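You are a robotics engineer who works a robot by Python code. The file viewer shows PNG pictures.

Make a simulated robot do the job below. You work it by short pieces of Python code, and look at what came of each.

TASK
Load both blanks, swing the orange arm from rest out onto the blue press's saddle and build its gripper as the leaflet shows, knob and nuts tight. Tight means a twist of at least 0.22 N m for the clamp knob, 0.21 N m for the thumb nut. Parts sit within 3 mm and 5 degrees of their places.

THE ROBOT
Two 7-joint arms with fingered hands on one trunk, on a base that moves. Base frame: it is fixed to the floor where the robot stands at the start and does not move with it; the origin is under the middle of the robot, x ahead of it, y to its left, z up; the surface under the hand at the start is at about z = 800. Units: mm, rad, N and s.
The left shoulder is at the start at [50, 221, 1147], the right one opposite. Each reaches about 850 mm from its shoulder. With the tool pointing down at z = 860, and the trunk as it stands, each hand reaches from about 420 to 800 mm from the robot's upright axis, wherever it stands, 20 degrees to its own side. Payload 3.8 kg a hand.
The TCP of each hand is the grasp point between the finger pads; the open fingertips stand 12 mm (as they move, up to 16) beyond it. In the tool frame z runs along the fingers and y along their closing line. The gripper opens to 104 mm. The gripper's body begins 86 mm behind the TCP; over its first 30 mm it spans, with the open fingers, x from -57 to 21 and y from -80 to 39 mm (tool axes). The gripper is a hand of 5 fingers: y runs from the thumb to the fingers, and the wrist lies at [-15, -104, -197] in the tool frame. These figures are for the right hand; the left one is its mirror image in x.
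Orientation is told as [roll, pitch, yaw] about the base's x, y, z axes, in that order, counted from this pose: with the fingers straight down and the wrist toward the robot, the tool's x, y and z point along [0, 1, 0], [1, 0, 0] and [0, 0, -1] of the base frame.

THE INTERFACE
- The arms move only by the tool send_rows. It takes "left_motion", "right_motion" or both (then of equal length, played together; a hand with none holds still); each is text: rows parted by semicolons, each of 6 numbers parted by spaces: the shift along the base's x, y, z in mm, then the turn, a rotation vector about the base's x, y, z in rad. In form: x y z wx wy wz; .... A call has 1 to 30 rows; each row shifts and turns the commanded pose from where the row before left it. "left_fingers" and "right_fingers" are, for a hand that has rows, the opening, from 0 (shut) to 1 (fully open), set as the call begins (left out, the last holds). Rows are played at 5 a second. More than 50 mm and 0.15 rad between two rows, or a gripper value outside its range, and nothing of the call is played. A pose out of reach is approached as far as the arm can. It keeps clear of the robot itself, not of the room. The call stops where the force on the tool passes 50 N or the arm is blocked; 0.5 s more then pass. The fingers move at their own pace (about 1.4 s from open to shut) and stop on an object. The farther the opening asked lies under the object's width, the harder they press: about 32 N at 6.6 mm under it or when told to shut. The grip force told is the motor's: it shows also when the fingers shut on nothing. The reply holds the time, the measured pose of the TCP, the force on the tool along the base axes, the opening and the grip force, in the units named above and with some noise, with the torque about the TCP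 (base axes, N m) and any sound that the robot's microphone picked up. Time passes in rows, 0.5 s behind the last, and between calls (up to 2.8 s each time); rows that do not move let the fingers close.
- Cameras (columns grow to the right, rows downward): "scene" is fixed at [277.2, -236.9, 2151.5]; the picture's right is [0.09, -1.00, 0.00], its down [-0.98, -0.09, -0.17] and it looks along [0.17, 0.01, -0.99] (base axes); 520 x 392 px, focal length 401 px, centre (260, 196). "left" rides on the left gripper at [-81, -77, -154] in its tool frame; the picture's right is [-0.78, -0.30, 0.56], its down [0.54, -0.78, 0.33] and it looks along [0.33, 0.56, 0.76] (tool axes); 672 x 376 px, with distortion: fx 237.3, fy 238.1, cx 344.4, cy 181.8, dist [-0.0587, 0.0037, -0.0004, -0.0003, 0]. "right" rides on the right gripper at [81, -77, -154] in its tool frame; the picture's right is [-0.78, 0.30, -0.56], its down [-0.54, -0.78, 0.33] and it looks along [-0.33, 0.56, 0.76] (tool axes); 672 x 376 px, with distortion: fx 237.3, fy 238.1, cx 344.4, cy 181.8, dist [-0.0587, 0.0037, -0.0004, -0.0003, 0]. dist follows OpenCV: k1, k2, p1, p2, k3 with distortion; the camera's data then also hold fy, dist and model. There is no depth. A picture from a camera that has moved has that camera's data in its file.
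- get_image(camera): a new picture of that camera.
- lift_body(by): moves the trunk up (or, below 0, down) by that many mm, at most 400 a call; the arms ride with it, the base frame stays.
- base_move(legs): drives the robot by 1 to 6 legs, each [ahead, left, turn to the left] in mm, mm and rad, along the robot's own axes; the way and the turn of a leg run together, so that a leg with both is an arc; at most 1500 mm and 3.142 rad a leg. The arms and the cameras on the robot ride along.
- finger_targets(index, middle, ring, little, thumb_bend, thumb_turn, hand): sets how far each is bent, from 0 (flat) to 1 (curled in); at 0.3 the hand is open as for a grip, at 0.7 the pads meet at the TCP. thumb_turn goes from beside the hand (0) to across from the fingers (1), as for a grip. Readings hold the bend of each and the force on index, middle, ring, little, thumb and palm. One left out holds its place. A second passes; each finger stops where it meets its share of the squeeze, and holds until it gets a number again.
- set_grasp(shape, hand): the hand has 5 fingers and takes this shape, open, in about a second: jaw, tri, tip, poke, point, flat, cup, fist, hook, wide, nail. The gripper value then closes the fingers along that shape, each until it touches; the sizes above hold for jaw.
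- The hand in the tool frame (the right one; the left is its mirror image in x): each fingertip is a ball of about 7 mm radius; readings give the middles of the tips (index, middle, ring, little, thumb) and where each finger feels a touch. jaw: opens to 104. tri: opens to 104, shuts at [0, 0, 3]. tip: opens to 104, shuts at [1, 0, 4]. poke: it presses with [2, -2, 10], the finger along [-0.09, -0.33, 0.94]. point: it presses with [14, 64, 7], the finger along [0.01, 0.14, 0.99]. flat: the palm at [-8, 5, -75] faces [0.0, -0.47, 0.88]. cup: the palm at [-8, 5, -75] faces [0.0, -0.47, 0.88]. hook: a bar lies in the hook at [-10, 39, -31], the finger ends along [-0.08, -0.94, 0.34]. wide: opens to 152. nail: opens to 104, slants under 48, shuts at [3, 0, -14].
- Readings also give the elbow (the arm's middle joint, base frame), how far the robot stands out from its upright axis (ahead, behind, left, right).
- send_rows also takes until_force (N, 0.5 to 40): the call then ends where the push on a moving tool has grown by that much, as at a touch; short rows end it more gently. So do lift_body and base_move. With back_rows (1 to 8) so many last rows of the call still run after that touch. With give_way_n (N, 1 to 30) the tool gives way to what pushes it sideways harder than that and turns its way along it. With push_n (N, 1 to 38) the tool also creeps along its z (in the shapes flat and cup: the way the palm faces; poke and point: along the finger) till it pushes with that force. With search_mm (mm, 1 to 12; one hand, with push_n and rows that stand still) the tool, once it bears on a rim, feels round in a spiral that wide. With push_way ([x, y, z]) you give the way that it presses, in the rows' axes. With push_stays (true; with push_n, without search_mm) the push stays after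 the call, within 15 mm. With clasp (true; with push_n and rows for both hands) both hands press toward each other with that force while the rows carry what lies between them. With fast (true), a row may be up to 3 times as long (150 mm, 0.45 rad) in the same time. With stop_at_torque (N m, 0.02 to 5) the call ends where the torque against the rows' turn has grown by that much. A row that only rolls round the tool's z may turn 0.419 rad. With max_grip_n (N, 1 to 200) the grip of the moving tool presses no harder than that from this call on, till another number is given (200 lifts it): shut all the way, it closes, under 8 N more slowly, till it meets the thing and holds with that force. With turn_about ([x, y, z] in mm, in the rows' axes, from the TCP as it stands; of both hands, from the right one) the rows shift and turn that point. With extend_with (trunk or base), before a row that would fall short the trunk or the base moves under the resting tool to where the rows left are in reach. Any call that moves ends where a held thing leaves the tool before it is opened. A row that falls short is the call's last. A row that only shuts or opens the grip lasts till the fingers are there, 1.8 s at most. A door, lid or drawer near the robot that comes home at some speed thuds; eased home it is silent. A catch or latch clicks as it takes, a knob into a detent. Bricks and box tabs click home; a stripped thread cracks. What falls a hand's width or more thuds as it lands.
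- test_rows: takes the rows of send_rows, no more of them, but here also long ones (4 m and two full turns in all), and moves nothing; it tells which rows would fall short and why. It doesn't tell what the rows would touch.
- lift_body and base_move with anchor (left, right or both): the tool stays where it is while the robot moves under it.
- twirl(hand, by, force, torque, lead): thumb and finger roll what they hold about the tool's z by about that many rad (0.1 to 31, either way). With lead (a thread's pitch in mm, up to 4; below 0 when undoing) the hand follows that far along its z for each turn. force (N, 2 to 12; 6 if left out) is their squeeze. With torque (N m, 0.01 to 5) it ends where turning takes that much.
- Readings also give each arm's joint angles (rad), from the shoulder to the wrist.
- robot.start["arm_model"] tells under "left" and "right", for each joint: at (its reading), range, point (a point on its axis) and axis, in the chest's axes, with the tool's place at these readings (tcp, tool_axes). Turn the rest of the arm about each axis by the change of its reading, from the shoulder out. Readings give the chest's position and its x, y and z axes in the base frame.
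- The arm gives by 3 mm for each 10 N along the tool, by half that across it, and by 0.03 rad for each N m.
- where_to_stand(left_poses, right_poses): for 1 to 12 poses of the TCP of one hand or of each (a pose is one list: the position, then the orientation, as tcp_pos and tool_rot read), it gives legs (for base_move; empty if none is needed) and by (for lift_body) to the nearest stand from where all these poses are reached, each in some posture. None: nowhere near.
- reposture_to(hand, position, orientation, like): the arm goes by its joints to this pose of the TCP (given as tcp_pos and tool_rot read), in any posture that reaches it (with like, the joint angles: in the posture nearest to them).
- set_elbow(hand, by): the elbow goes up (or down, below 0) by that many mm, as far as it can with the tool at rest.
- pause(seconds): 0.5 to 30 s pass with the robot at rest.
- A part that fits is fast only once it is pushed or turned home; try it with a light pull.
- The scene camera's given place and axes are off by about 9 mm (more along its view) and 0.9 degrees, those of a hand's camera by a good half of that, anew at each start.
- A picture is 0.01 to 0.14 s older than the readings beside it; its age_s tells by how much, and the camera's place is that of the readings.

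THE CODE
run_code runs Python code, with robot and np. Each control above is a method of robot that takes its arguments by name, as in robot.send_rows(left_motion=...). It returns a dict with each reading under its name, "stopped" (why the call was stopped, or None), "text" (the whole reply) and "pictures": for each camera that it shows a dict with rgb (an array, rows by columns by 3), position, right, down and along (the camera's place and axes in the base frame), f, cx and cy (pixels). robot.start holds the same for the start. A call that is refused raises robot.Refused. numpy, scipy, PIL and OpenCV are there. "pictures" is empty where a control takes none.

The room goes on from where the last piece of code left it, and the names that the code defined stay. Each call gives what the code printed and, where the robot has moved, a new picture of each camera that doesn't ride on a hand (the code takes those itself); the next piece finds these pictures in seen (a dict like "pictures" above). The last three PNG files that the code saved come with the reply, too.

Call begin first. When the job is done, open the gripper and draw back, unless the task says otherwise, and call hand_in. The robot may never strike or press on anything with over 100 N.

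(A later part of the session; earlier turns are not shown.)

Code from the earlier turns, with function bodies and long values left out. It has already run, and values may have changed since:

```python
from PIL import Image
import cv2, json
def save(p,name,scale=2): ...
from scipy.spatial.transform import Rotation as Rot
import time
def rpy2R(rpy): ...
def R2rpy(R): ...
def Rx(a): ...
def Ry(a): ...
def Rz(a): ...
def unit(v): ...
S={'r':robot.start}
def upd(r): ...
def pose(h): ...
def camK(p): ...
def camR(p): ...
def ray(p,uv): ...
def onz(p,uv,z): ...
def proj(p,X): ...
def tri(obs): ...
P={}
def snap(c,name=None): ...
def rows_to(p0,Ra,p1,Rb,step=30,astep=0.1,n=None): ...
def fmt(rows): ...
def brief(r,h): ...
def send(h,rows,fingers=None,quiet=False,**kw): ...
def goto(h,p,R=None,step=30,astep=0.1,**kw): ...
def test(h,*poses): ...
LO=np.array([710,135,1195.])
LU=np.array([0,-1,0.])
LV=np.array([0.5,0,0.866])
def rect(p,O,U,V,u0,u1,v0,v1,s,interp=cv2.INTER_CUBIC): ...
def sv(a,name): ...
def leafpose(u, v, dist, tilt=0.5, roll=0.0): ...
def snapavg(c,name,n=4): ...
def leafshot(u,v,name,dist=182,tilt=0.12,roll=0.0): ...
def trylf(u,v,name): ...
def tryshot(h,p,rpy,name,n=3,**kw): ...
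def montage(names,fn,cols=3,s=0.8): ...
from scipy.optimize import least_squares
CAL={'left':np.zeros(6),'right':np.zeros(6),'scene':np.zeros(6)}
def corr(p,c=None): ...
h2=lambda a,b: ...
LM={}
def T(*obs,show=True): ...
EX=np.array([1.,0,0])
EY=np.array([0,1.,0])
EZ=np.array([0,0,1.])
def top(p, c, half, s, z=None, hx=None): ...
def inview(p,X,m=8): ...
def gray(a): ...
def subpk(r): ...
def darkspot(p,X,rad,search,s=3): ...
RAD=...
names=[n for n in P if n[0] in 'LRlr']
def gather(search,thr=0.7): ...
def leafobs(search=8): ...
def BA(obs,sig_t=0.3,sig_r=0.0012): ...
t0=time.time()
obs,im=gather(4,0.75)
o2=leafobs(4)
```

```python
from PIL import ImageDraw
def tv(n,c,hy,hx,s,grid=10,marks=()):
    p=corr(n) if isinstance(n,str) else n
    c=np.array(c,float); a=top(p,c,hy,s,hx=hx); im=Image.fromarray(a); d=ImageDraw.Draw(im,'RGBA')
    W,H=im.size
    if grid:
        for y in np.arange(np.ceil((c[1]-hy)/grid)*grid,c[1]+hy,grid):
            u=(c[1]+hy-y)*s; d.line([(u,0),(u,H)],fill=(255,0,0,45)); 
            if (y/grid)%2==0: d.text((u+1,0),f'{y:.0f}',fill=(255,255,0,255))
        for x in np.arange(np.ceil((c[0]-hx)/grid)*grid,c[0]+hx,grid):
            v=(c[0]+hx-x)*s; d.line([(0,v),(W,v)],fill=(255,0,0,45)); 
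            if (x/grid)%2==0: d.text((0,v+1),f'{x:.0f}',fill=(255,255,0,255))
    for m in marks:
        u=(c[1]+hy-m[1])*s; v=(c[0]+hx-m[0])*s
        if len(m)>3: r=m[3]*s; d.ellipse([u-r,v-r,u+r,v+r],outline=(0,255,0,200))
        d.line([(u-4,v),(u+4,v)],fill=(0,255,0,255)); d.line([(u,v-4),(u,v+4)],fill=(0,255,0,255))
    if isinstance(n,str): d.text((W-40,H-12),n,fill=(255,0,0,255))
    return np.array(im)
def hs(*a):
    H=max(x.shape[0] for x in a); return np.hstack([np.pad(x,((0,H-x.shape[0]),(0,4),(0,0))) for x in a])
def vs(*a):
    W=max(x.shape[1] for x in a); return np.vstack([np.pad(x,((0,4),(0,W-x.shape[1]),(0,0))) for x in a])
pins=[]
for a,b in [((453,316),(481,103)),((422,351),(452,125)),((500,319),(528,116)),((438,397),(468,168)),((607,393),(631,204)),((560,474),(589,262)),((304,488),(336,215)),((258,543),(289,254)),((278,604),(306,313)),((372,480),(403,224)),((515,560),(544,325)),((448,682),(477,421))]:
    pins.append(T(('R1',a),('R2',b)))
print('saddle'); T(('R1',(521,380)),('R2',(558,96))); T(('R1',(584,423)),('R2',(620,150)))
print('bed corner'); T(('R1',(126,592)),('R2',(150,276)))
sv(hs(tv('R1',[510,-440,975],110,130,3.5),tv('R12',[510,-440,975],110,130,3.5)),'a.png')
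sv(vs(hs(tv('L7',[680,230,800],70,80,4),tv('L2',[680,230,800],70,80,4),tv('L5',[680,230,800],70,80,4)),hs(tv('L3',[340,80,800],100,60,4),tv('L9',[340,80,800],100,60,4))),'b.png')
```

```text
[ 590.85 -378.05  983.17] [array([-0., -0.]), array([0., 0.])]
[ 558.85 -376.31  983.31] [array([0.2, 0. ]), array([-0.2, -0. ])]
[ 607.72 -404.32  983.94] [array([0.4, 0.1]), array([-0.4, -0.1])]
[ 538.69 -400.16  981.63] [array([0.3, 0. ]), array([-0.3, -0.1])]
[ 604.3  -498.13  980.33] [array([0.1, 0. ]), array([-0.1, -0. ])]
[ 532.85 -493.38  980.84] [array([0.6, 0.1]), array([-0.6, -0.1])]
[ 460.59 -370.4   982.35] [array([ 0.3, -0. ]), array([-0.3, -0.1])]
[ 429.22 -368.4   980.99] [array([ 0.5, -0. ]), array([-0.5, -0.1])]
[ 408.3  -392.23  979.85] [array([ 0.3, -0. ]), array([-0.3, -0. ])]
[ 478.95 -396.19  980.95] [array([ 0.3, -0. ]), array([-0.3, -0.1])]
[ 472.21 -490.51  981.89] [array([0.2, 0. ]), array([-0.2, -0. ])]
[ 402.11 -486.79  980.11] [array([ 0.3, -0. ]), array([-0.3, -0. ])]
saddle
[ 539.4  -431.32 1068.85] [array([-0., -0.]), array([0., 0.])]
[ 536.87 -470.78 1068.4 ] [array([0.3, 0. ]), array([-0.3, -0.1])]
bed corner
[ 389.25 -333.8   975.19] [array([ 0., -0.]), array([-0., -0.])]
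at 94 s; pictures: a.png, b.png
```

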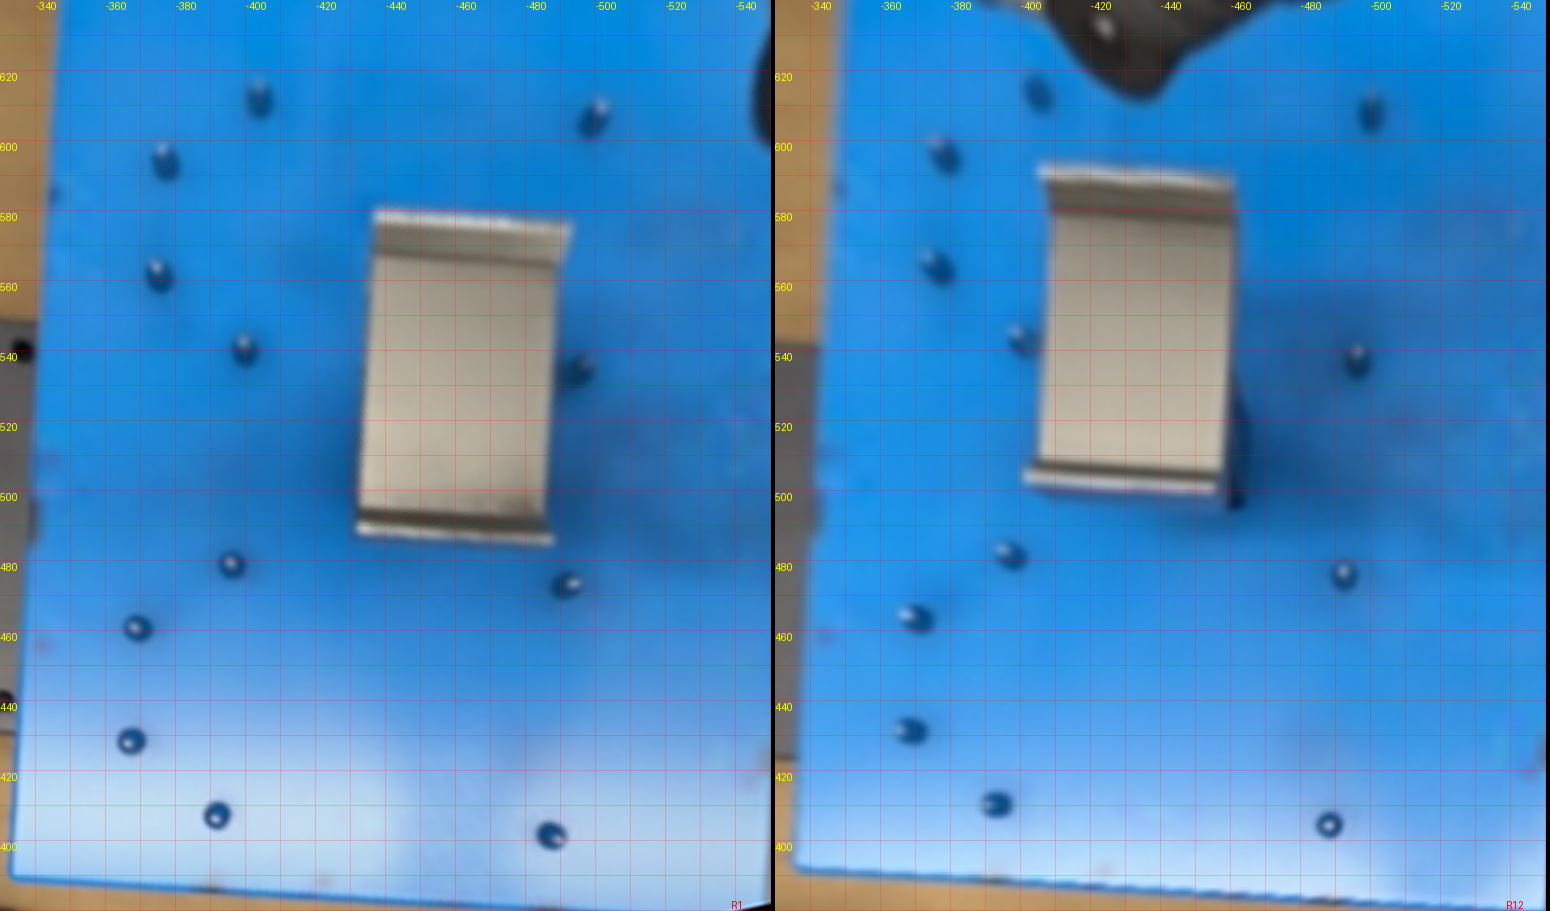

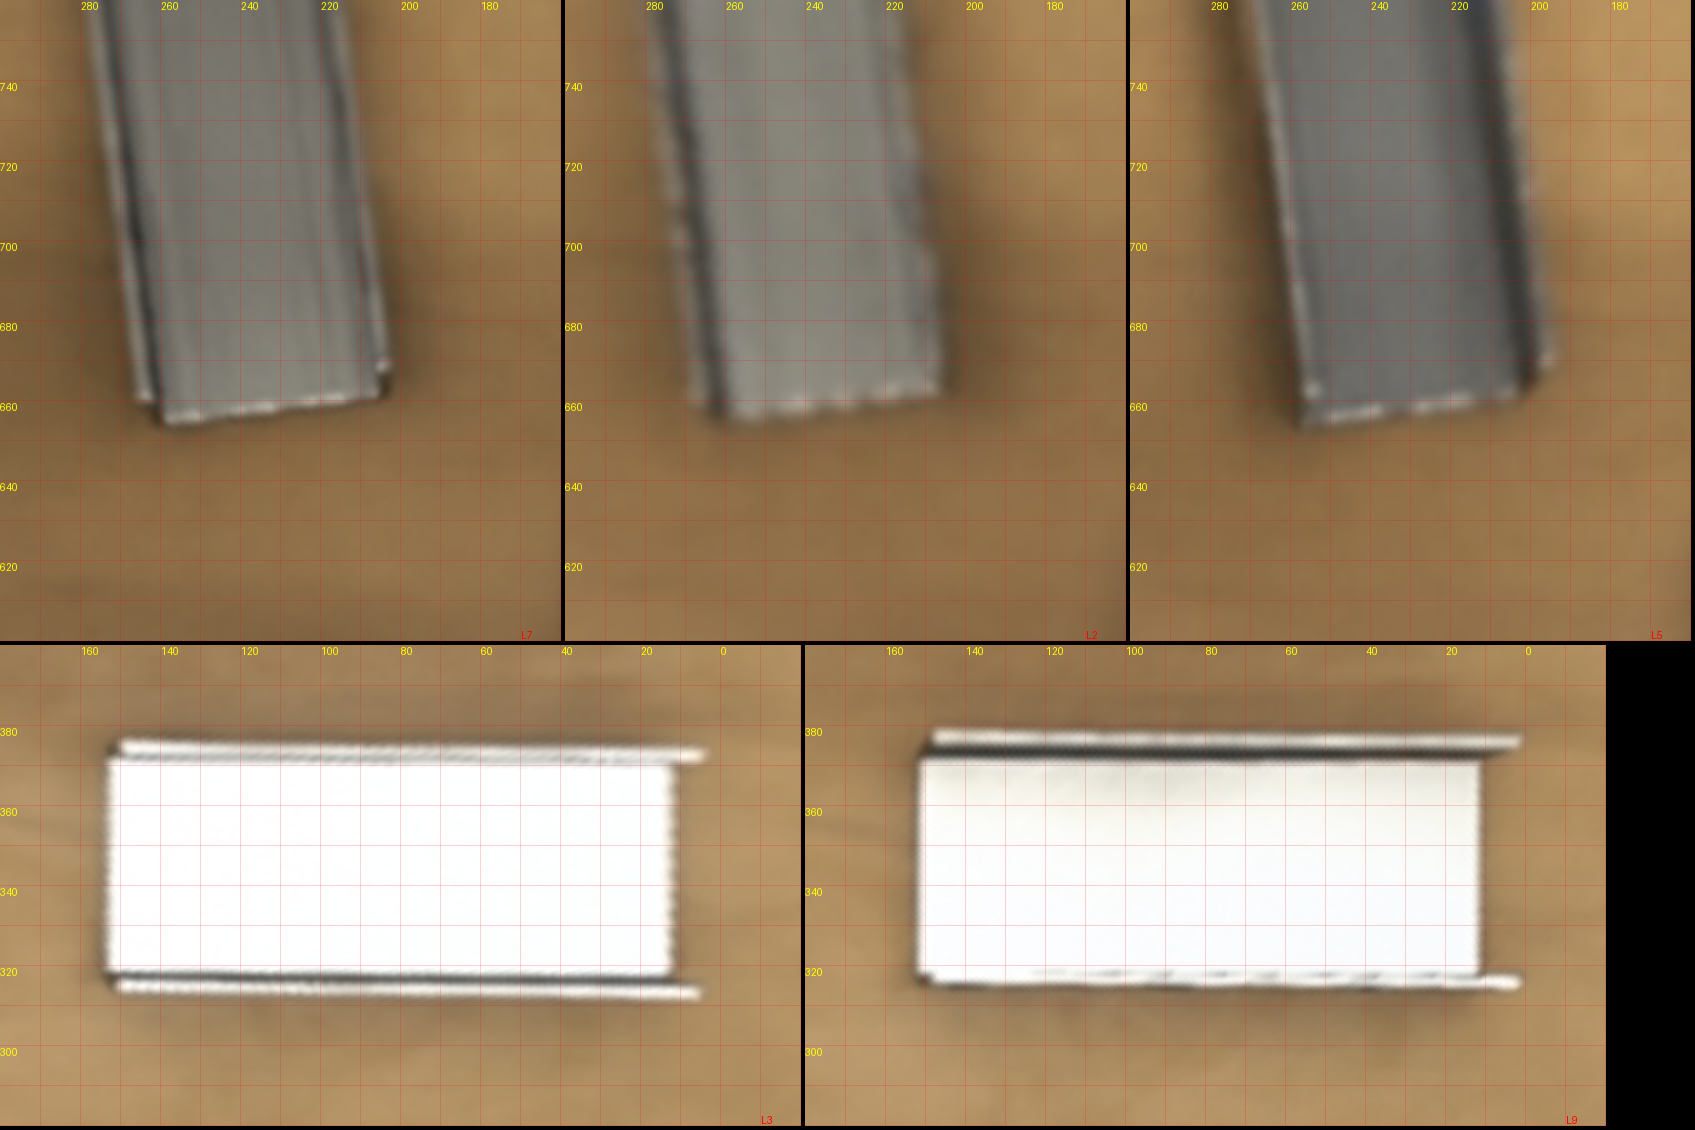

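```python
A=[]
for i in range(12):
    r=robot.pause(seconds=0.5) if i%2 else robot.get_image(camera='right')
    if i==0: print(r['text'])
    A.append(np.r_[r['right_tcp_pos'],np.array(r['right_tool_rot'])*1000,r['robot x, y, heading']] if 'right_tcp_pos' in r else np.r_[r['pictures']['right']['position'],r['pictures']['right']['along']*1000,0,0,0])
print(np.array(A))
for n in ['R1','R12','R2']: print(n,P[n]['position'],P[n].get('tcp'))
```

```text
taken
[[ 413.5 -499.6 1304.5  576.1  286.9 -765.4    0.     0.     0. ]
 [ 519.1 -479.5 1150.3    9.     3.   999.     1.6   -2.8    0. ]
 [ 413.5 -499.6 1304.5  576.2  286.9 -765.4    0.     0.     0. ]
 [ 519.1 -479.5 1150.3    9.     3.   999.     1.6   -2.8    0. ]
 [ 413.4 -499.6 1304.5  576.2  286.9 -765.4    0.     0.     0. ]
 [ 519.1 -479.5 1150.3    9.     3.   999.     1.6   -2.8    0. ]
 [ 413.4 -499.6 1304.6  576.2  286.9 -765.4    0.     0.     0. ]
 [ 519.1 -479.5 1150.3    9.     3.   999.     1.6   -2.8    0. ]
 [ 413.4 -499.6 1304.5  576.2  286.9 -765.4    0.     0.     0. ]
 [ 519.1 -479.5 1150.3    9.     3.   999.     1.6   -2.8    0. ]
 [ 413.4 -499.6 1304.5  576.1  286.9 -765.4    0.     0.     0. ]
 [ 519.1 -479.5 1150.3    9.     3.   999.     1.6   -2.8    0. ]]
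R1 [ 441.9 -418.4 1294.4] None
R12 [ 413.5 -499.6 1304.6] None
R2 [ 324.8 -480.2 1235. ] None
at 97 s; pictures: scene
```

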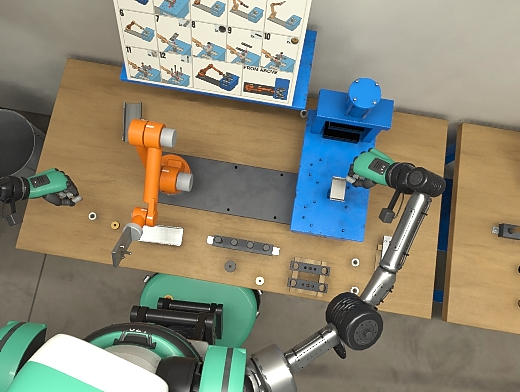

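```python
def spot(p,X,rad,search,s=3,ch=2):
    a=top(p,X,search+rad*1.7,s)[...,ch].astype(np.float32); n=int(rad*1.7*s)
    yy,xx=np.mgrid[-n:n+1,-n:n+1]; rr=np.hypot(xx,yy)/s
    t=cv2.GaussianBlur((rr>rad).astype(np.float32),(0,0),s*1.0)
    mx,dx,dy=subpk(cv2.matchTemplate(a,t,cv2.TM_CCOEFF_NORMED))
    return mx,X-EY*dx/s-EX*dy/s
for i,X in enumerate(pins): LM[f'pin{i}']=np.r_[X[:2],979.]
def pinobs(names,thr=0.75):
    o=[];tiles=[]
    for i in range(12):
        k=f'pin{i}';row=[]
        for n in names:
            p=corr(n)
            if not inview(p,LM[k]): continue
            oo,d=ray(p,proj(p,LM[k]))
            if d[2]>-0.6: continue
            mx,X=spot(p,LM[k],4.3,5)
            if mx>thr:
                o.append((n,k,proj(p,X)))
                t=top(p,X,12,3)[:72,:72].copy(); t[36,36]=(255,0,0); cv2.putText(t,n,(0,10),0,0.35,(255,0,0),1); row.append(t)
        tiles.append(row)
    m=max(len(r) for r in tiles)
    return o,np.vstack([np.hstack(r+[np.zeros((72,72,3),np.uint8)]*(m-len(r))) for r in tiles])
o3,im=pinobs(names); sv(im,'a.png')
allobs=obs+o2+o3
sol=BA(allobs,0.5,0.0015)
ims=sorted({o[0] for o in allobs})
for j,n in enumerate(ims):
    c=sol.x[12+6*j:18+6*j]; Rc=camR(P[n]); print(n,sum(o[0]==n for o in allobs),Rc@c[:3],Rc@c[3:]*1000)
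for i in range(12): print(LM[f'pin{i}'])
```

```text
rms px 0.11675428090793913 med 0.058592289944208176
left [ 4.08 -4.87 -7.8 ] [-1.44 -2.51  8.39] sd [0.53 0.67 0.56] [1.01 1.04 0.92]
right [-1.08 -3.69 -8.19] [-8.76 -0.03 -0.11] sd [0.54 0.46 0.7 ] [1.03 0.91 0.81]
per-image sd [0.29 0.42 0.57] [0.88 0.84 0.58]
L1 10 [ 0.59  0.64 -0.95] [1.62 0.25 0.63]
L10 6 [-0.01 -0.24  0.07] [-1.13 -0.16 -1.39]
L2 7 [-0.19 -0.11 -0.24] [ 0.09  0.95 -0.14]
L3 6 [-0.17 -0.35 -0.3 ] [-0.64  1.24  0.53]
L4 11 [-0.03  0.22 -0.02] [ 0.51 -0.67 -0.25]
L5 5 [0.09 0.36 0.09] [ 1.16 -0.3   0.33]
L6 4 [0.52 0.3  0.54] [-0.58 -0.74  0.75]
L7 2 [ 0.1  -0.11  0.01] [-0.35 -0.28  0.36]
L8 3 [ 0.26 -0.19  0.07] [-0.66 -0.93  0.24]
L9 3 [0.11 0.05 0.12] [ 0.03 -0.65 -0.57]
R1 15 [ 0.96 -0.06 -0.86] [-2.07 -1.17  0.09]
R10 5 [-0.66  0.25  0.57] [ 0.7   2.27 -0.46]
R12 17 [-0.48  0.76  0.32] [1.07 1.72 0.18]
R2 14 [ 0.51 -0.24 -0.79] [ 0.72 -0.34  0.09]
R3 12 [-0.14 -0.1  -0.37] [ 0.18  0.53 -0.04]
R4 17 [ 0.36  0.29 -0.06] [ 0.47 -1.34 -0.29]
R5 13 [-0.4  -0.64  0.8 ] [ 0.13 -0.54 -0.16]
R6 7 [-0.27 -0.7  -0.59] [-1.69  0.93  0.2 ]
R7 9 [-0.23 -0.11  0.45] [ 0.13 -0.21  0.05]
R8 16 [-0.31 -0.29  0.16] [ 0.7  -0.36  0.05]
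R9 5 [ 0.17 -0.13 -0.09] [-0.67 -0.82  0.05]
l0 15 [ 0.84 -0.36  0.83] [-0.88 -0.82  0.72]
lf1 13 [-0.15  0.56 -0.48] [0.25 1.22 1.65]
lf2 1 [ 0.03  0.96 -0.06] [0.24 0.05 0.93]
lf3 5 [ 0.68  0.17 -0.01] [-0.02 -0.16  0.09]
lf4 8 [-0.72 -0.61  0.29] [ 0.44 -0.53 -0.7 ]
lf7 3 [-0.62 -0.9  -0.39] [ 0.45  0.34 -1.19]
r0 18 [ 0.2  -0.02  0.26] [0.79 0.78 0.07]
[ 592.82 -378.36  976.39]
[ 560.84 -376.43  976.27]
[ 610.79 -404.84  976.49]
[ 539.87 -400.88  976.11]
[ 604.94 -499.33  976.61]
[ 534.13 -494.33  976.44]
[ 461.9  -370.46  975.6 ]
[ 429.89 -368.4   975.72]
[ 408.73 -392.76  975.91]
[ 479.63 -397.07  976.11]
[ 473.98 -491.4   976.16]
[ 403.01 -487.33  976.34]
at 97 s; pictures: a.png
```

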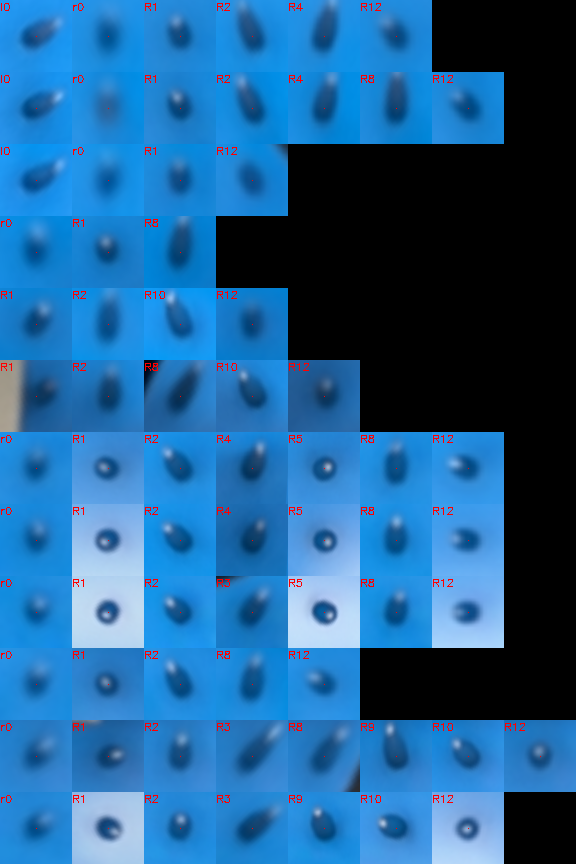

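```python
save(P['L4'],'a.png'); save(P['R5'],'b.png'); save(P['L5'],'c.png')
```

```text
at 97 s; pictures: a.png, b.png, c.png
```

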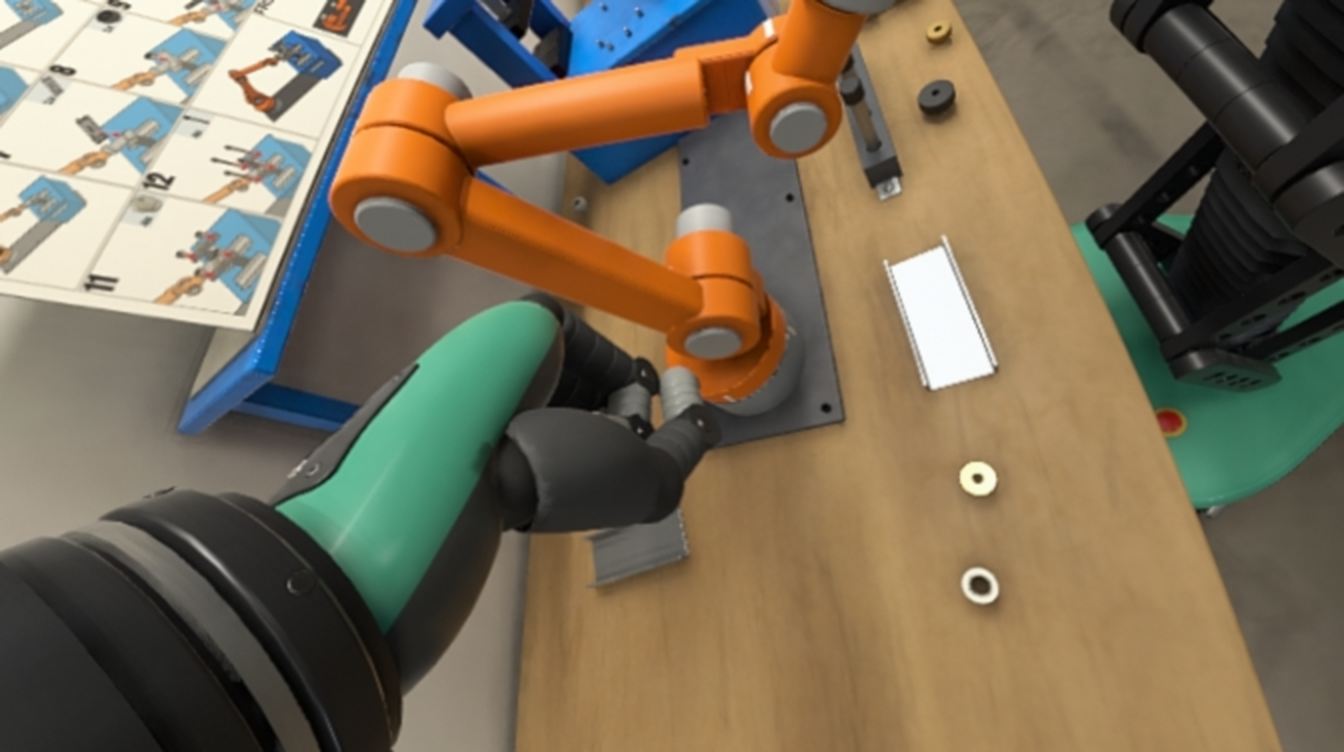

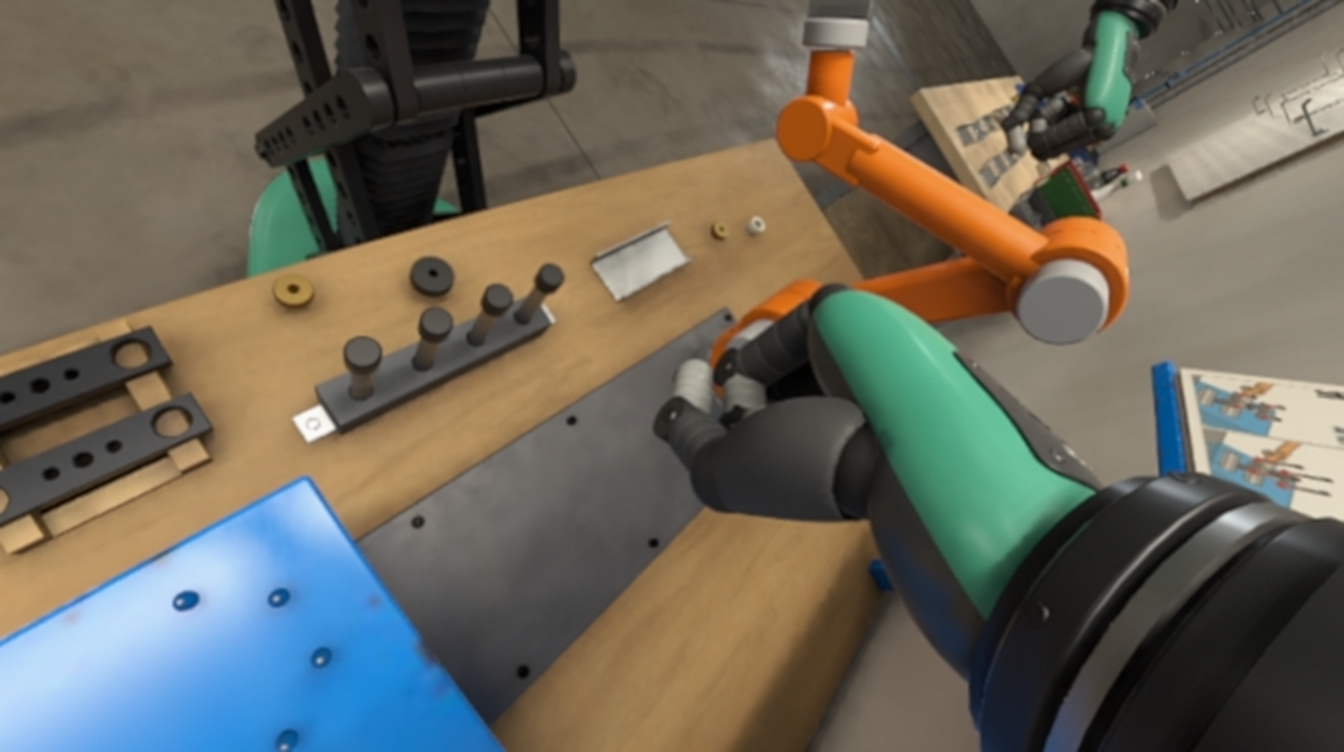

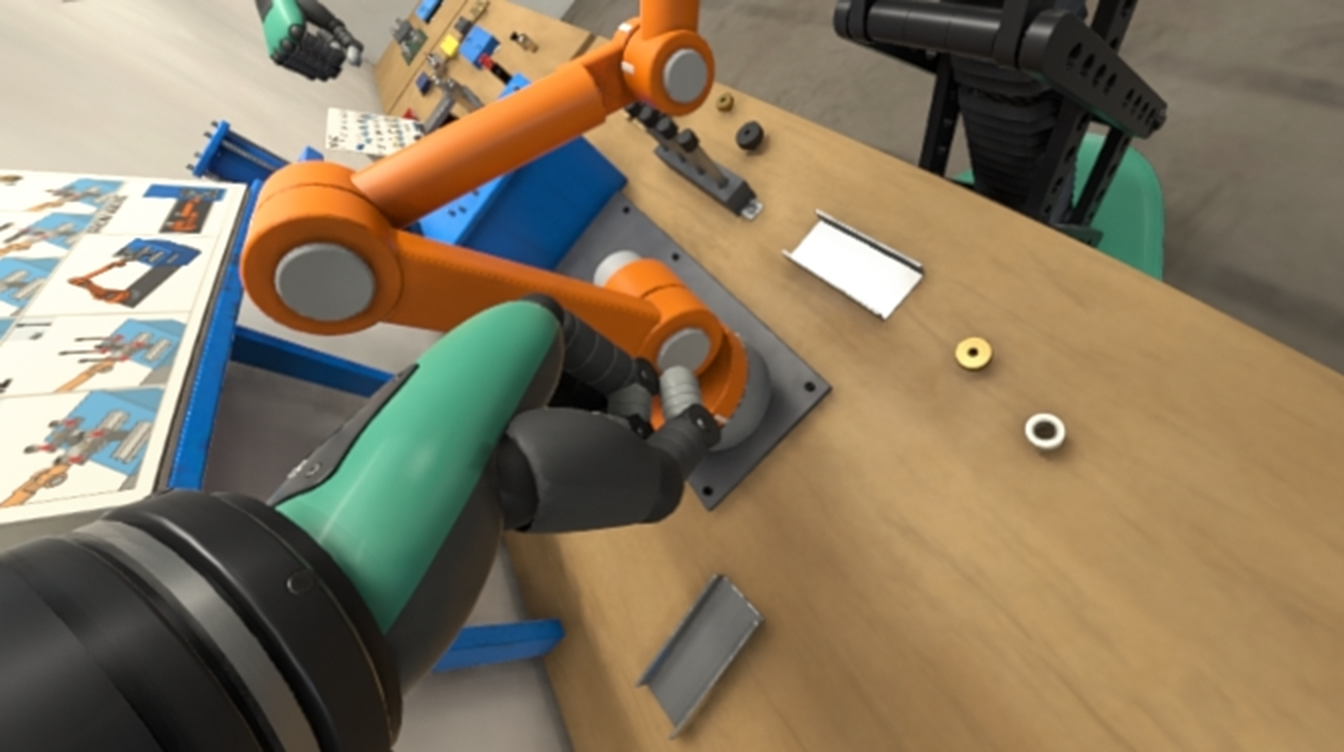

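```python
ss=[snap('scene') for i in range(5)]
sA=dict(ss[0]); sA['rgb']=np.mean([s['rgb'] for s in ss],0).round().astype(np.uint8); P['sA']=sA
P['s1']['cam']='scene';P['s2']['cam']='scene'
so=[]
for it,srch in enumerate((25,8)):
    so=[]
    for k in ['b3','b4','b5','b6','nutL','nutR','knob','railA','railB']+([f'pin{i}' for i in range(12)] if it else []):
        mx,X=(spot(corr('sA'),LM[k],4.5,srch,2) if k.startswith('pin') else darkspot(corr('sA'),LM[k],5.5,srch,2))
        if mx>0.6 and not(it==0 and k.startswith('rail')): so.append((k,proj(corr('sA'),X)))
    f=lambda c: np.r_[np.concatenate([proj(corr('sA',c),LM[k])-uv for k,uv in so])/0.2,c/np.r_[9,9,15,.016,.016,.016]]
    sl=least_squares(f,CAL['scene'],loss='soft_l1',x_scale=[1,1,1,.001,.001,.001]); CAL['scene']=sl.x; print(len(so),sl.x,np.round(f(sl.x)[:-6]*0.2,1))
print('elbow cap L'); T(('L3',(664,92)),('L4',(395,227)),('L5',(324,281)))
print('wrist cap L'); T(('L3',(1147,245)),('L4',(797,127)),('L5',(684,76)))
print('shoulder cap L'); T(('L3',(888,317)),('L4',(713,343)),('L5',(683,352)))
print('elbow motor end'); T(('R5',(1061,304)),('l0',(745,355)))
print('shoulder motor end'); T(('R3',(503,62)),('r0',(158,121)))
a=P['sA']['rgb'][90:290,70:230]; sv(cv2.resize(a,None,fx=6,fy=6,interpolation=cv2.INTER_CUBIC),'a.png')
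```

```text
7 [ 1.24  2.27 -5.15  0.    0.01 -0.02] [ 0.1 -0.2  0.   0.1  0.1 -0.  -0.   0.  -0.   0.1 -0.2 -0.1  0.  -0. ]
21 [ 4.21  8.59 -4.42  0.01  0.01 -0.02] [ 0.  -0.1  0.   0.1  0.1 -0.  -0.  -0.   0.   0.3 -0.1 -0.1  0.1  0.  -0.2 -0.1 -0.2  0.   0.   0.   0.1  0.1  0.1 -0.1  0.  -0.1 -1.  -0.4  0.6
  0.1 -0.  -0.1 -0.   0.  -0.  -0.   0.  -0.  -0.   0.1 -0.   0.1]
elbow cap L
[ 570.99  108.24 1182.4 ] [array([0.4, 0.4]), array([-0.4, -0.3]), array([-0.2,  0.2])]
wrist cap L
[ 372.11   96.74 1088.73] [array([-0.1, -0.9]), array([-0.1,  0.7]), array([ 0.4, -0.4])]
shoulder cap L
[509.34 111.31 952.94] [array([0.6, 0.1]), array([-0.5,  0.2]), array([0.1, 0.1])]
elbow motor end
[ 562.83   -1.59 1182.54] [array([-0.2, -0.2]), array([-0.1, -0.3])]
shoulder motor end
[506.23 -14.86 944.95] [array([0.2, 0.2]), array([-0.3, -0.1])]
at 97 s; pictures: a.png
```

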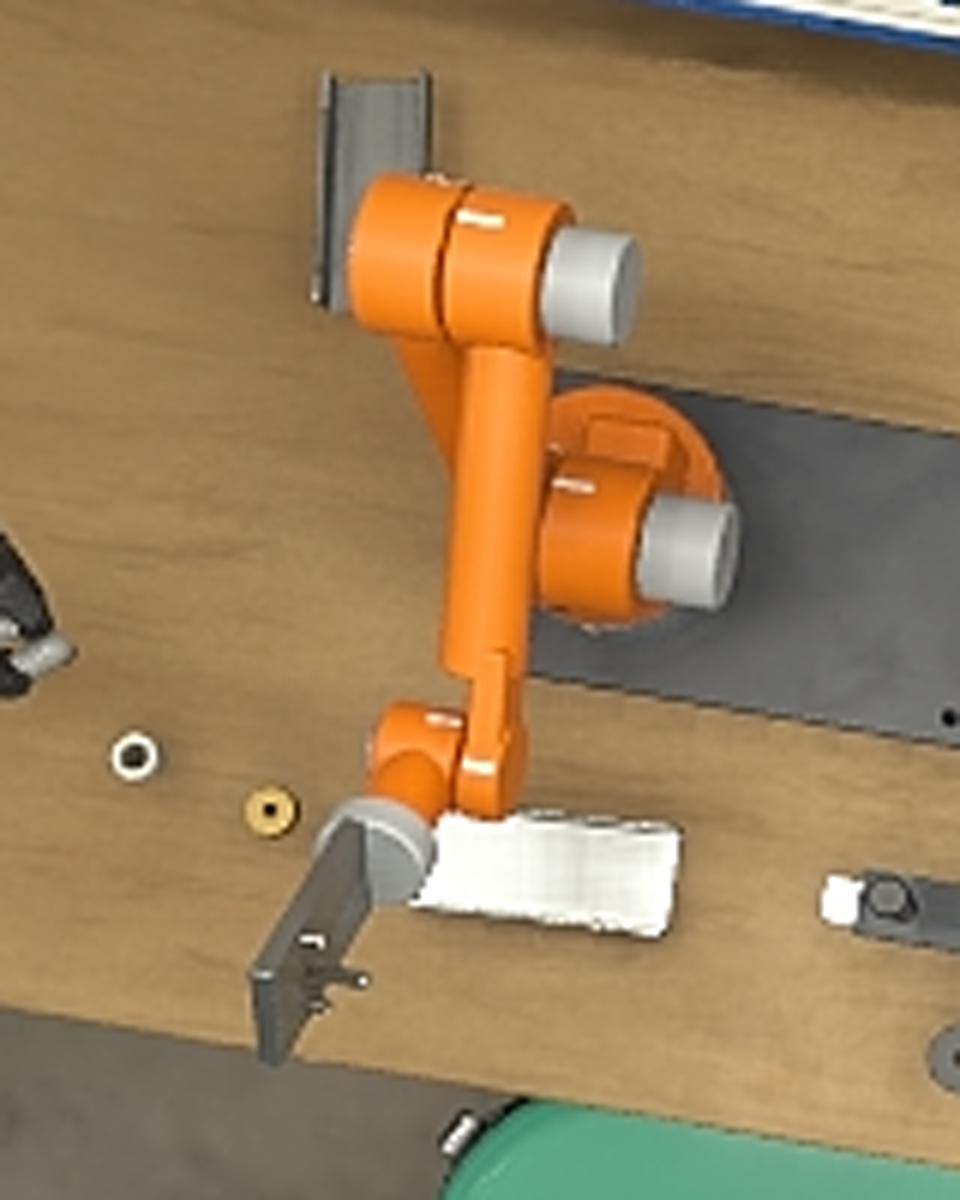

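```python
AM=robot.start['arm_model']
def fk(h,q,r=None):
    r=r or S['r']; m=AM[h]; Rc=np.array(r['chest axes']).T; pc=np.array(r['chest position'])
    R=np.eye(3); t=np.zeros(3); pts=[];axs=[]
    for i in range(7):
        a=np.array(m['axis'][i]); p=np.array(m['point'][i])
        pts.append(R@p+t); axs.append(R@a)
        Ri=Rot.from_rotvec(a*(q[i]-m['at'][i])).as_matrix()
        t=R@(p-Ri@p)+t; R=R@Ri
    tcp=R@np.array(m['tcp'])+t; Rt=R@np.array(m['tool_axes']).T
    return Rc@tcp+pc,Rc@Rt,np.array(pts)@Rc.T+pc,np.array(axs)@Rc.T
def wait(s=0.5): return upd(robot.pause(seconds=s))
r=wait()
for h in('left','right'):
    p,R,pts,_=fk(h,r[h+'_joint angles']); print(p,r[h+'_tcp_pos'],R2rpy(R),r[h+'_tool_rot']); print(pts, r[h+'_elbow'])
print(r['text'])
for nm,kw in [('b2 left',dict(left_poses=[[728,240,811,0,0,-1.45],[728,240,870,0,0,-1.45]])),('b1 right',dict(right_poses=[[344,70,811,0,0,0],[344,70,850,0,0,0]])),('nests',dict(right_poses=[[437,-513,985,0,0,-0.06],[568,-520,985,0,0,-0.06],[437,-513,1100,0,0,-0.06],[568,-520,1100,0,0,-0.06]])),('bushB',dict(right_poses=[[830,-356,815,0,0,0]])),('bushB',dict(right_poses=[[830,-356,815,0,-0.5,0]])),('bushB',dict(left_poses=[[830,-356,815,0,-0.5,-0.8]]))]:
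    print(nm,robot.where_to_stand(**kw)['text'])
```

```text
[ 399.78  279.26 1048.01] [399.2, 278.6, 1048.0] [-0.3   0.   -0.81] [-0.302, -0.002, -0.805]
[[  15.8   152.2  1306.78]
 [  15.8   221.2  1306.78]
 [  24.02  308.34 1301.76]
 [  71.97  508.43 1284.83]
 [ 178.35  493.81 1265.75]
 [ 380.16  404.97 1232.03]
 [ 393.68  372.08 1190.05]] [72.1, 506.5, 1285.0]
[ 519.86 -478.56 1151.39] [519.1, -479.5, 1150.3] [0.01 0.   1.  ] [0.009, 0.003, 0.999]
[[  15.8  -152.   1306.78]
 [  15.73 -221.   1306.85]
 [  57.65 -296.17 1290.8 ]
 [ 178.95 -461.9  1268.36]
 [ 272.33 -515.67 1284.94]
 [ 477.71 -574.49 1348.99]
 [ 495.25 -546.67 1304.89]] [180.6, -461.2, 1268.7]
time: 98.0
left_tcp_pos: [399.2, 278.6, 1048.0]
left_tool_rot: [-0.302, -0.002, -0.805]
left_force: [-0.1, 0.1, 0.1]
left_mean force: [0.38, -0.17, -0.06]
left_moment: [0.03, -0.03, 0.0]
left_width: 96.0
left_grasp_force: 0.1
left_shape: fist
left_bend: [1.0, 1.0, 1.0, 1.0, 0.86, 0.84]
left_finger forces: [0.0, 0.1, 0.0, 0.0, 0.1, 0.0]
left_fingertips: [[-5.8, -4.4, -58.3], [8.7, -7.0, -57.3], [24.5, -10.4, -63.0], [37.6, -9.7, -66.5], [-19.7, 18.4, -19.9]]
left_joint angles: [1.038, 1.461, -1.201, 1.878, 2.042, -0.958, -0.517]
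left_elbow: [72.1, 506.5, 1285.0]
right_tcp_pos: [519.1, -479.5, 1150.3]
right_tool_rot: [0.009, 0.003, 0.999]
right_force: [-0.4, -0.8, -0.4]
right_mean force: [0.01, 0.07, 0.31]
right_moment: [-0.03, -0.01, -0.02]
right_width: 0.0
right_grasp_force: 0.2
right_shape: fist
right_bend: [1.0, 1.0, 1.0, 1.0, 0.85, 0.85]
right_finger forces: [0.0, 0.1, 0.1, 0.1, 0.1, 0.0]
right_fingertips: [[4.6, -4.5, -57.2], [-9.0, -7.5, -56.9], [-24.7, -9.3, -63.5], [-37.2, -10.8, -66.9], [20.3, 18.0, -19.2]]
right_joint angles: [1.223, 1.033, -0.712, 0.909, 1.689, -1.641, -1.162]
right_elbow: [180.6, -461.2, 1268.7]
trunk travel left (down, up): [-376.0, 80.0]
robot x, y, heading: [1.6, -2.8, 0.002]
stands out: [585.0, 316.0, 572.0, 632.0]
chest position: [-23.9, 0.0, 1307.3]
chest axes: [[0.9998, 0.0, -0.0181], [0.0, 1.0, 0.0], [0.0181, 0.0, 0.9998]]
b2 left legs: [[0.0, 225.0, 0.0], [0.0, 0.0, -1.047]]
by: -300.0
b1 right legs: []
by: 0.0
nests legs: [[0.0, -75.0, 0.0]]
by: -100.0
bushB legs: [[0.0, -300.0, 0.0], [0.0, 0.0, 1.047]]
by: -200.0
bushB legs: [[0.0, -75.0, 0.0], [0.0, 0.0, 0.262]]
by: -300.0
bushB legs: [[0.0, 0.0, -1.047]]
by: -300.0
at 98 s; pictures: scene
```

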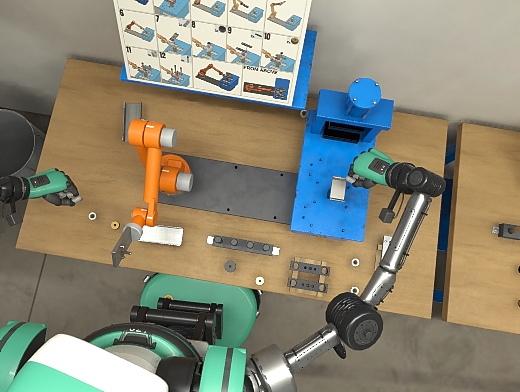

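```python
BA_=-0.0601
BX=Rz(BA_)@EX; BY=Rz(BA_)@EY; BO=np.array([506.7,-448.8,0])
def B(u,v,z): return BO+u*BX+v*BY+z*EZ
def toB(X): X=np.array(X); return np.stack([(X-BO)@BX,(X-BO)@BY,X[...,2]],-1)
def TB(*o): 
    X,e=tri([(corr(n),h2(*uv)) for n,uv in o]); print('  ',X,'bench',toB(X),np.abs(e).max()); return X
sc=lambda x,y:('sA',(x*2/3,y*2/3))
print('beam top front left'); TB(('R1',(582,27)),('r0',(673,112)),sc(951,345))
print('beam top front right'); TB(('r0',(812,245)),sc(1173,380))
print('beam top back left'); TB(('r0',(700,82)),sc(960,268))
print('beam top back right'); TB(('r0',(832,212)),('R1',(863,208)))
print('cyl top'); TB(('r0',(831,101)),sc(1094,279))
print('column foot left front'); TB(('R1',(513,217)),('R2',(537,40)))
print('bed back left'); TB(('L1',(1139,273)),('l0',(1060,70)))
print('bed front right'); TB(('R2',(554,517)),('r0',(629,539)))
print('press body back left bottom'); TB(('L1',(1159,355)),('l0',(1076,175)),('L2',(1261,132)))
print('stand leg right foot'); TB(('L1',(1036,346)),('l0',(963,177)),('L2',(1128,137)))
print('stand leg left foot'); TB(('L2',(851,303)),('L3',(683,293)))
print('shelf front left bottom'); TB(('L2',(757,275)),('L3',(501,152)))
print('shelf front right'); TB(('r0',(655,52)),('L1',(1223,174)),('R3',(1057,163)))
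print('bushB'); TB(('L2',(1204,104)),('L1',(1106,323)),('l0',(1028,148)),sc(911,340))
for nm,uv in [('table FL',(46,742)),('FR',(1294,955)),('BR',(1343,361)),('BL',(203,176))]: print(nm,toB(onz(corr('sA'),(uv[0]/3,uv[1]/3),800)))
print('plungers'); 
TB(('R3',(355,238)),('R5',(548,276)),('r0',(121,347)))
TB(('R3',(391,304)),('R5',(497,297)),('r0',(184,385)))
TB(('R3',(428,374)),('R5',(435,322)),('r0',(244,420)))
TB(('R3',(467,441)),('R5',(362,352)),('r0',(302,454)))
print('plate bolts',[toB(LM[f'b{i}']) for i in range(1,7)])
```

```text
beam top front left
   [ 679.17 -360.94 1153.63] bench [ 166.88   98.06 1153.63] 1.6
beam top front right
   [ 672.14 -552.34 1150.89] bench [ 171.36  -93.42 1150.89] 2.4
beam top back left
   [ 753.6  -365.5  1151.86] bench [ 241.45   97.98 1151.86] 0.6
beam top back right
   [ 738.56 -558.26 1155.5 ] bench [ 238.01  -95.34 1155.5 ] 0.0
cyl top
   [ 711.52 -461.16 1244.04] bench [ 205.19   -0.04 1244.04] 0.2
column foot left front
   [ 695.45 -367.07  975.65] bench [183.5   92.92 975.65] 0.1
bed back left
   [ 781.44 -366.88  953.09] bench [269.32  98.27 953.09] 0.1
bed front right
   [ 377.77 -547.54  977.24] bench [-122.77 -106.31  977.24] 1.2
press body back left bottom
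   [ 763.59 -380.1   791.  ] bench [252.3   84.01 791.  ] 1.4
stand leg right foot
   [ 849.59 -284.57  804.37] bench [332.41 184.53 804.37] 0.8
stand leg left foot
   [880.47 112.55 795.21] bench [339.38 582.78 795.21] 0.4
shelf front left bottom
   [ 704.47  152.67 1187.43] bench [ 161.29  612.26 1187.43] 0.4
shelf front right
   [ 672.07 -322.63 1188.73] bench [ 157.49  135.87 1188.73] 0.6
bushB
   [ 819.43 -356.08  818.85] bench [306.6  111.34 818.85] 1.4
table FL [-316.48  989.5   800.  ]
FR [-316.5  -404.95  800.  ]
BR [ 373.91 -401.24  800.  ]
BL [373.81 987.01 800.  ]
plungers
   [ 341.47 -120.17  920.26] bench [-184.67  318.11  920.26] 1.0
   [ 338.89 -169.43  920.29] bench [-184.29  268.79  920.29] 1.1
   [ 335.77 -219.01  919.64] bench [-184.43  219.11  919.64] 0.5
   [ 332.88 -268.42  920.17] bench [-184.34  169.62  920.17] 0.8
plate bolts [array([ 74.95, 589.  , 812.14]), array([-74.56, 588.83, 811.29]), array([ 75.55, 314.21, 811.83]), array([-74.53, 314.15, 812.09]), array([ 75.39, 154.35, 811.81]), array([-74.57, 154.27, 812.52])]
at 98 s; pictures: none, as the robot has not moved
```

```python
Z=[np.zeros(6)]
def grip(h,o,n=1,**kw):
    return send(h,Z*n,fingers=o,quiet=True,**kw)
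TIPS={}
for sh in ('jaw','tri','tip','nail'):
    upd(robot.set_grasp(shape=sh,hand='left'))
    for o in (0.8,0.6,0.45,0.3,0.15,0.0):
        r=grip('left',o); r=wait(0.5)
        TIPS[sh,o]=np.array(r['left_fingertips']); print(sh,o,r['left_width'],r['left_fingertips'],r['left_bend'])
        if o==0.3: P['hl_'+sh]=snap('left')
sv(vs(hs(P['hl_jaw']['rgb'],P['hl_tri']['rgb']),hs(P['hl_tip']['rgb'],P['hl_nail']['rgb'])),'a.png')
```

```text
jaw 0.8 84.1 [[-5.8, 49.3, 4.8], [10.1, 49.1, 3.7], [27.6, 50.0, -0.1], [42.9, 49.4, -14.5], [-0.2, -49.0, 3.3]] [0.38, 0.38, 0.38, 0.38, 0.38, 0.99]
jaw 0.6 62.5 [[-6.5, 37.4, 4.5], [11.7, 38.7, 3.7], [26.8, 38.4, -0.1], [41.9, 39.8, -11.8], [0.5, -38.9, 3.4]] [0.46, 0.46, 0.46, 0.45, 0.46, 0.99]
jaw 0.45 46.4 [[-5.6, 31.0, 3.6], [10.9, 31.3, 4.0], [28.1, 31.5, -0.2], [41.5, 32.4, -11.9], [-0.5, -31.7, 2.7]] [0.52, 0.52, 0.52, 0.52, 0.52, 1.0]
jaw 0.3 32.4 [[-6.5, 22.5, 4.3], [11.2, 22.9, 3.7], [28.6, 24.6, -0.2], [42.1, 24.7, -12.5], [-0.3, -23.3, 3.1]] [0.58, 0.58, 0.58, 0.58, 0.57, 1.0]
jaw 0.15 15.0 [[-6.7, 15.5, 3.6], [10.6, 14.4, 3.8], [28.6, 15.5, 0.0], [42.9, 16.5, -12.1], [-0.4, -16.2, 3.1]] [0.64, 0.64, 0.64, 0.64, 0.65, 1.0]
jaw 0.0 0.0 [[-6.3, 5.9, 3.4], [7.8, 3.3, 2.9], [27.4, 3.6, 1.1], [41.9, 5.6, -11.6], [-1.1, 3.9, -1.0]] [0.7, 0.71, 0.71, 0.71, 0.71, 1.0]
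tri 0.8 80.9 [[-9.4, 48.1, 4.3], [8.9, 47.5, 4.7], [25.4, -6.9, -55.0], [36.3, -9.6, -61.3], [0.7, -49.0, 2.1]] [0.39, 0.38, 0.95, 0.96, 0.39, 0.99]
tri 0.6 63.8 [[-9.6, 38.6, 4.1], [9.2, 38.6, 4.1], [25.4, -6.9, -55.0], [36.4, -8.5, -60.9], [-1.3, -39.6, 3.4]] [0.46, 0.46, 0.95, 0.96, 0.45, 0.99]
tri 0.45 45.9 [[-9.5, 29.2, 4.8], [9.2, 29.7, 4.0], [25.0, -6.9, -54.9], [36.0, -7.9, -61.8], [0.2, -31.4, 2.6]] [0.52, 0.52, 0.95, 0.96, 0.53, 1.0]
tri 0.3 30.4 [[-9.5, 22.4, 3.7], [8.8, 23.0, 3.9], [24.6, -6.0, -55.2], [36.0, -7.9, -61.8], [-0.4, -23.2, 3.4]] [0.58, 0.58, 0.95, 0.96, 0.59, 1.0]
tri 0.15 13.7 [[-8.8, 13.5, 4.1], [9.0, 14.1, 4.2], [24.8, -7.2, -54.9], [37.7, -9.0, -62.1], [-0.3, -14.6, 2.8]] [0.64, 0.64, 0.95, 0.96, 0.65, 1.0]
tri 0.0 0.0 [[-9.6, 2.9, 4.2], [8.7, 2.6, 2.4], [24.5, -7.3, -62.3], [35.9, -8.2, -68.5], [-0.4, 2.5, 0.5]] [0.71, 0.72, 1.0, 1.0, 0.7, 1.0]
tip 0.8 83.6 [[-0.1, 48.2, 3.6], [9.3, -3.8, -47.2], [25.7, -7.5, -54.6], [35.9, -7.5, -62.0], [0.0, -49.6, 3.0]] [0.38, 0.93, 0.95, 0.96, 0.38, 0.99]
tip 0.6 63.5 [[-0.1, 39.0, 4.4], [9.3, -3.8, -47.2], [25.7, -7.5, -54.6], [35.9, -7.5, -62.0], [0.3, -39.2, 2.9]] [0.45, 0.93, 0.95, 0.96, 0.46, 1.0]
tip 0.45 45.7 [[-0.2, 30.3, 4.3], [9.5, -4.0, -47.3], [24.3, -7.2, -54.8], [36.1, -7.3, -62.0], [-0.3, -30.5, 2.7]] [0.52, 0.93, 0.95, 0.96, 0.52, 1.0]
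tip 0.3 30.6 [[0.3, 21.1, 4.0], [9.5, -4.0, -47.3], [24.3, -7.2, -54.8], [36.1, -7.3, -62.0], [0.4, -23.2, 4.1]] [0.58, 0.93, 0.95, 0.96, 0.58, 1.0]
tip 0.15 15.3 [[-0.3, 14.5, 3.8], [8.3, -3.7, -47.1], [25.5, -7.7, -54.4], [35.9, -7.6, -60.7], [0.0, -16.0, 2.2]] [0.64, 0.93, 0.95, 0.96, 0.64, 1.0]
tip 0.0 0.2 [[-2.3, 4.3, 4.0], [8.7, -3.6, -53.5], [24.5, -7.2, -61.0], [35.5, -7.4, -66.9], [4.9, 0.5, 1.0]] [0.7, 0.97, 0.99, 1.0, 0.7, 1.0]
nail 0.8 82.5 [[0.3, 48.9, 3.7], [9.5, -3.4, -47.3], [24.8, -6.4, -55.1], [35.9, -8.4, -62.6], [-0.3, -49.9, 2.5]] [0.38, 0.93, 0.95, 0.96, 0.39, 0.99]
nail 0.6 62.3 [[0.0, 37.5, -3.3], [9.5, -3.4, -47.3], [24.8, -6.4, -55.1], [35.9, -8.4, -62.6], [-0.1, -39.1, -3.1]] [0.49, 0.93, 0.95, 0.96, 0.38, 1.0]
nail 0.45 47.6 [[-1.1, 30.2, -14.3], [9.5, -3.4, -47.3], [24.8, -6.4, -55.1], [36.3, -10.0, -61.8], [-1.3, -31.8, -15.2]] [0.61, 0.93, 0.95, 0.96, 0.39, 1.0]
nail 0.3 30.4 [[-1.5, 23.8, -13.8], [9.5, -3.4, -47.3], [24.8, -6.4, -55.1], [36.2, -8.3, -62.0], [-2.3, -22.7, -14.4]] [0.7, 0.93, 0.95, 0.96, 0.5, 1.0]
nail 0.15 15.6 [[-2.3, 15.7, -12.8], [9.5, -3.4, -47.3], [24.8, -6.4, -55.1], [36.2, -8.3, -62.0], [-2.8, -15.9, -15.4]] [0.73, 0.93, 0.95, 0.96, 0.5, 1.0]
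nail 0.0 0.0 [[-4.9, 1.7, -13.9], [9.5, -3.6, -51.5], [24.9, -6.9, -59.3], [36.3, -8.6, -65.2], [-0.8, -6.2, -15.1]] [0.77, 0.96, 0.98, 0.99, 0.51, 1.0]
at 143 s; pictures: scene, a.png
```

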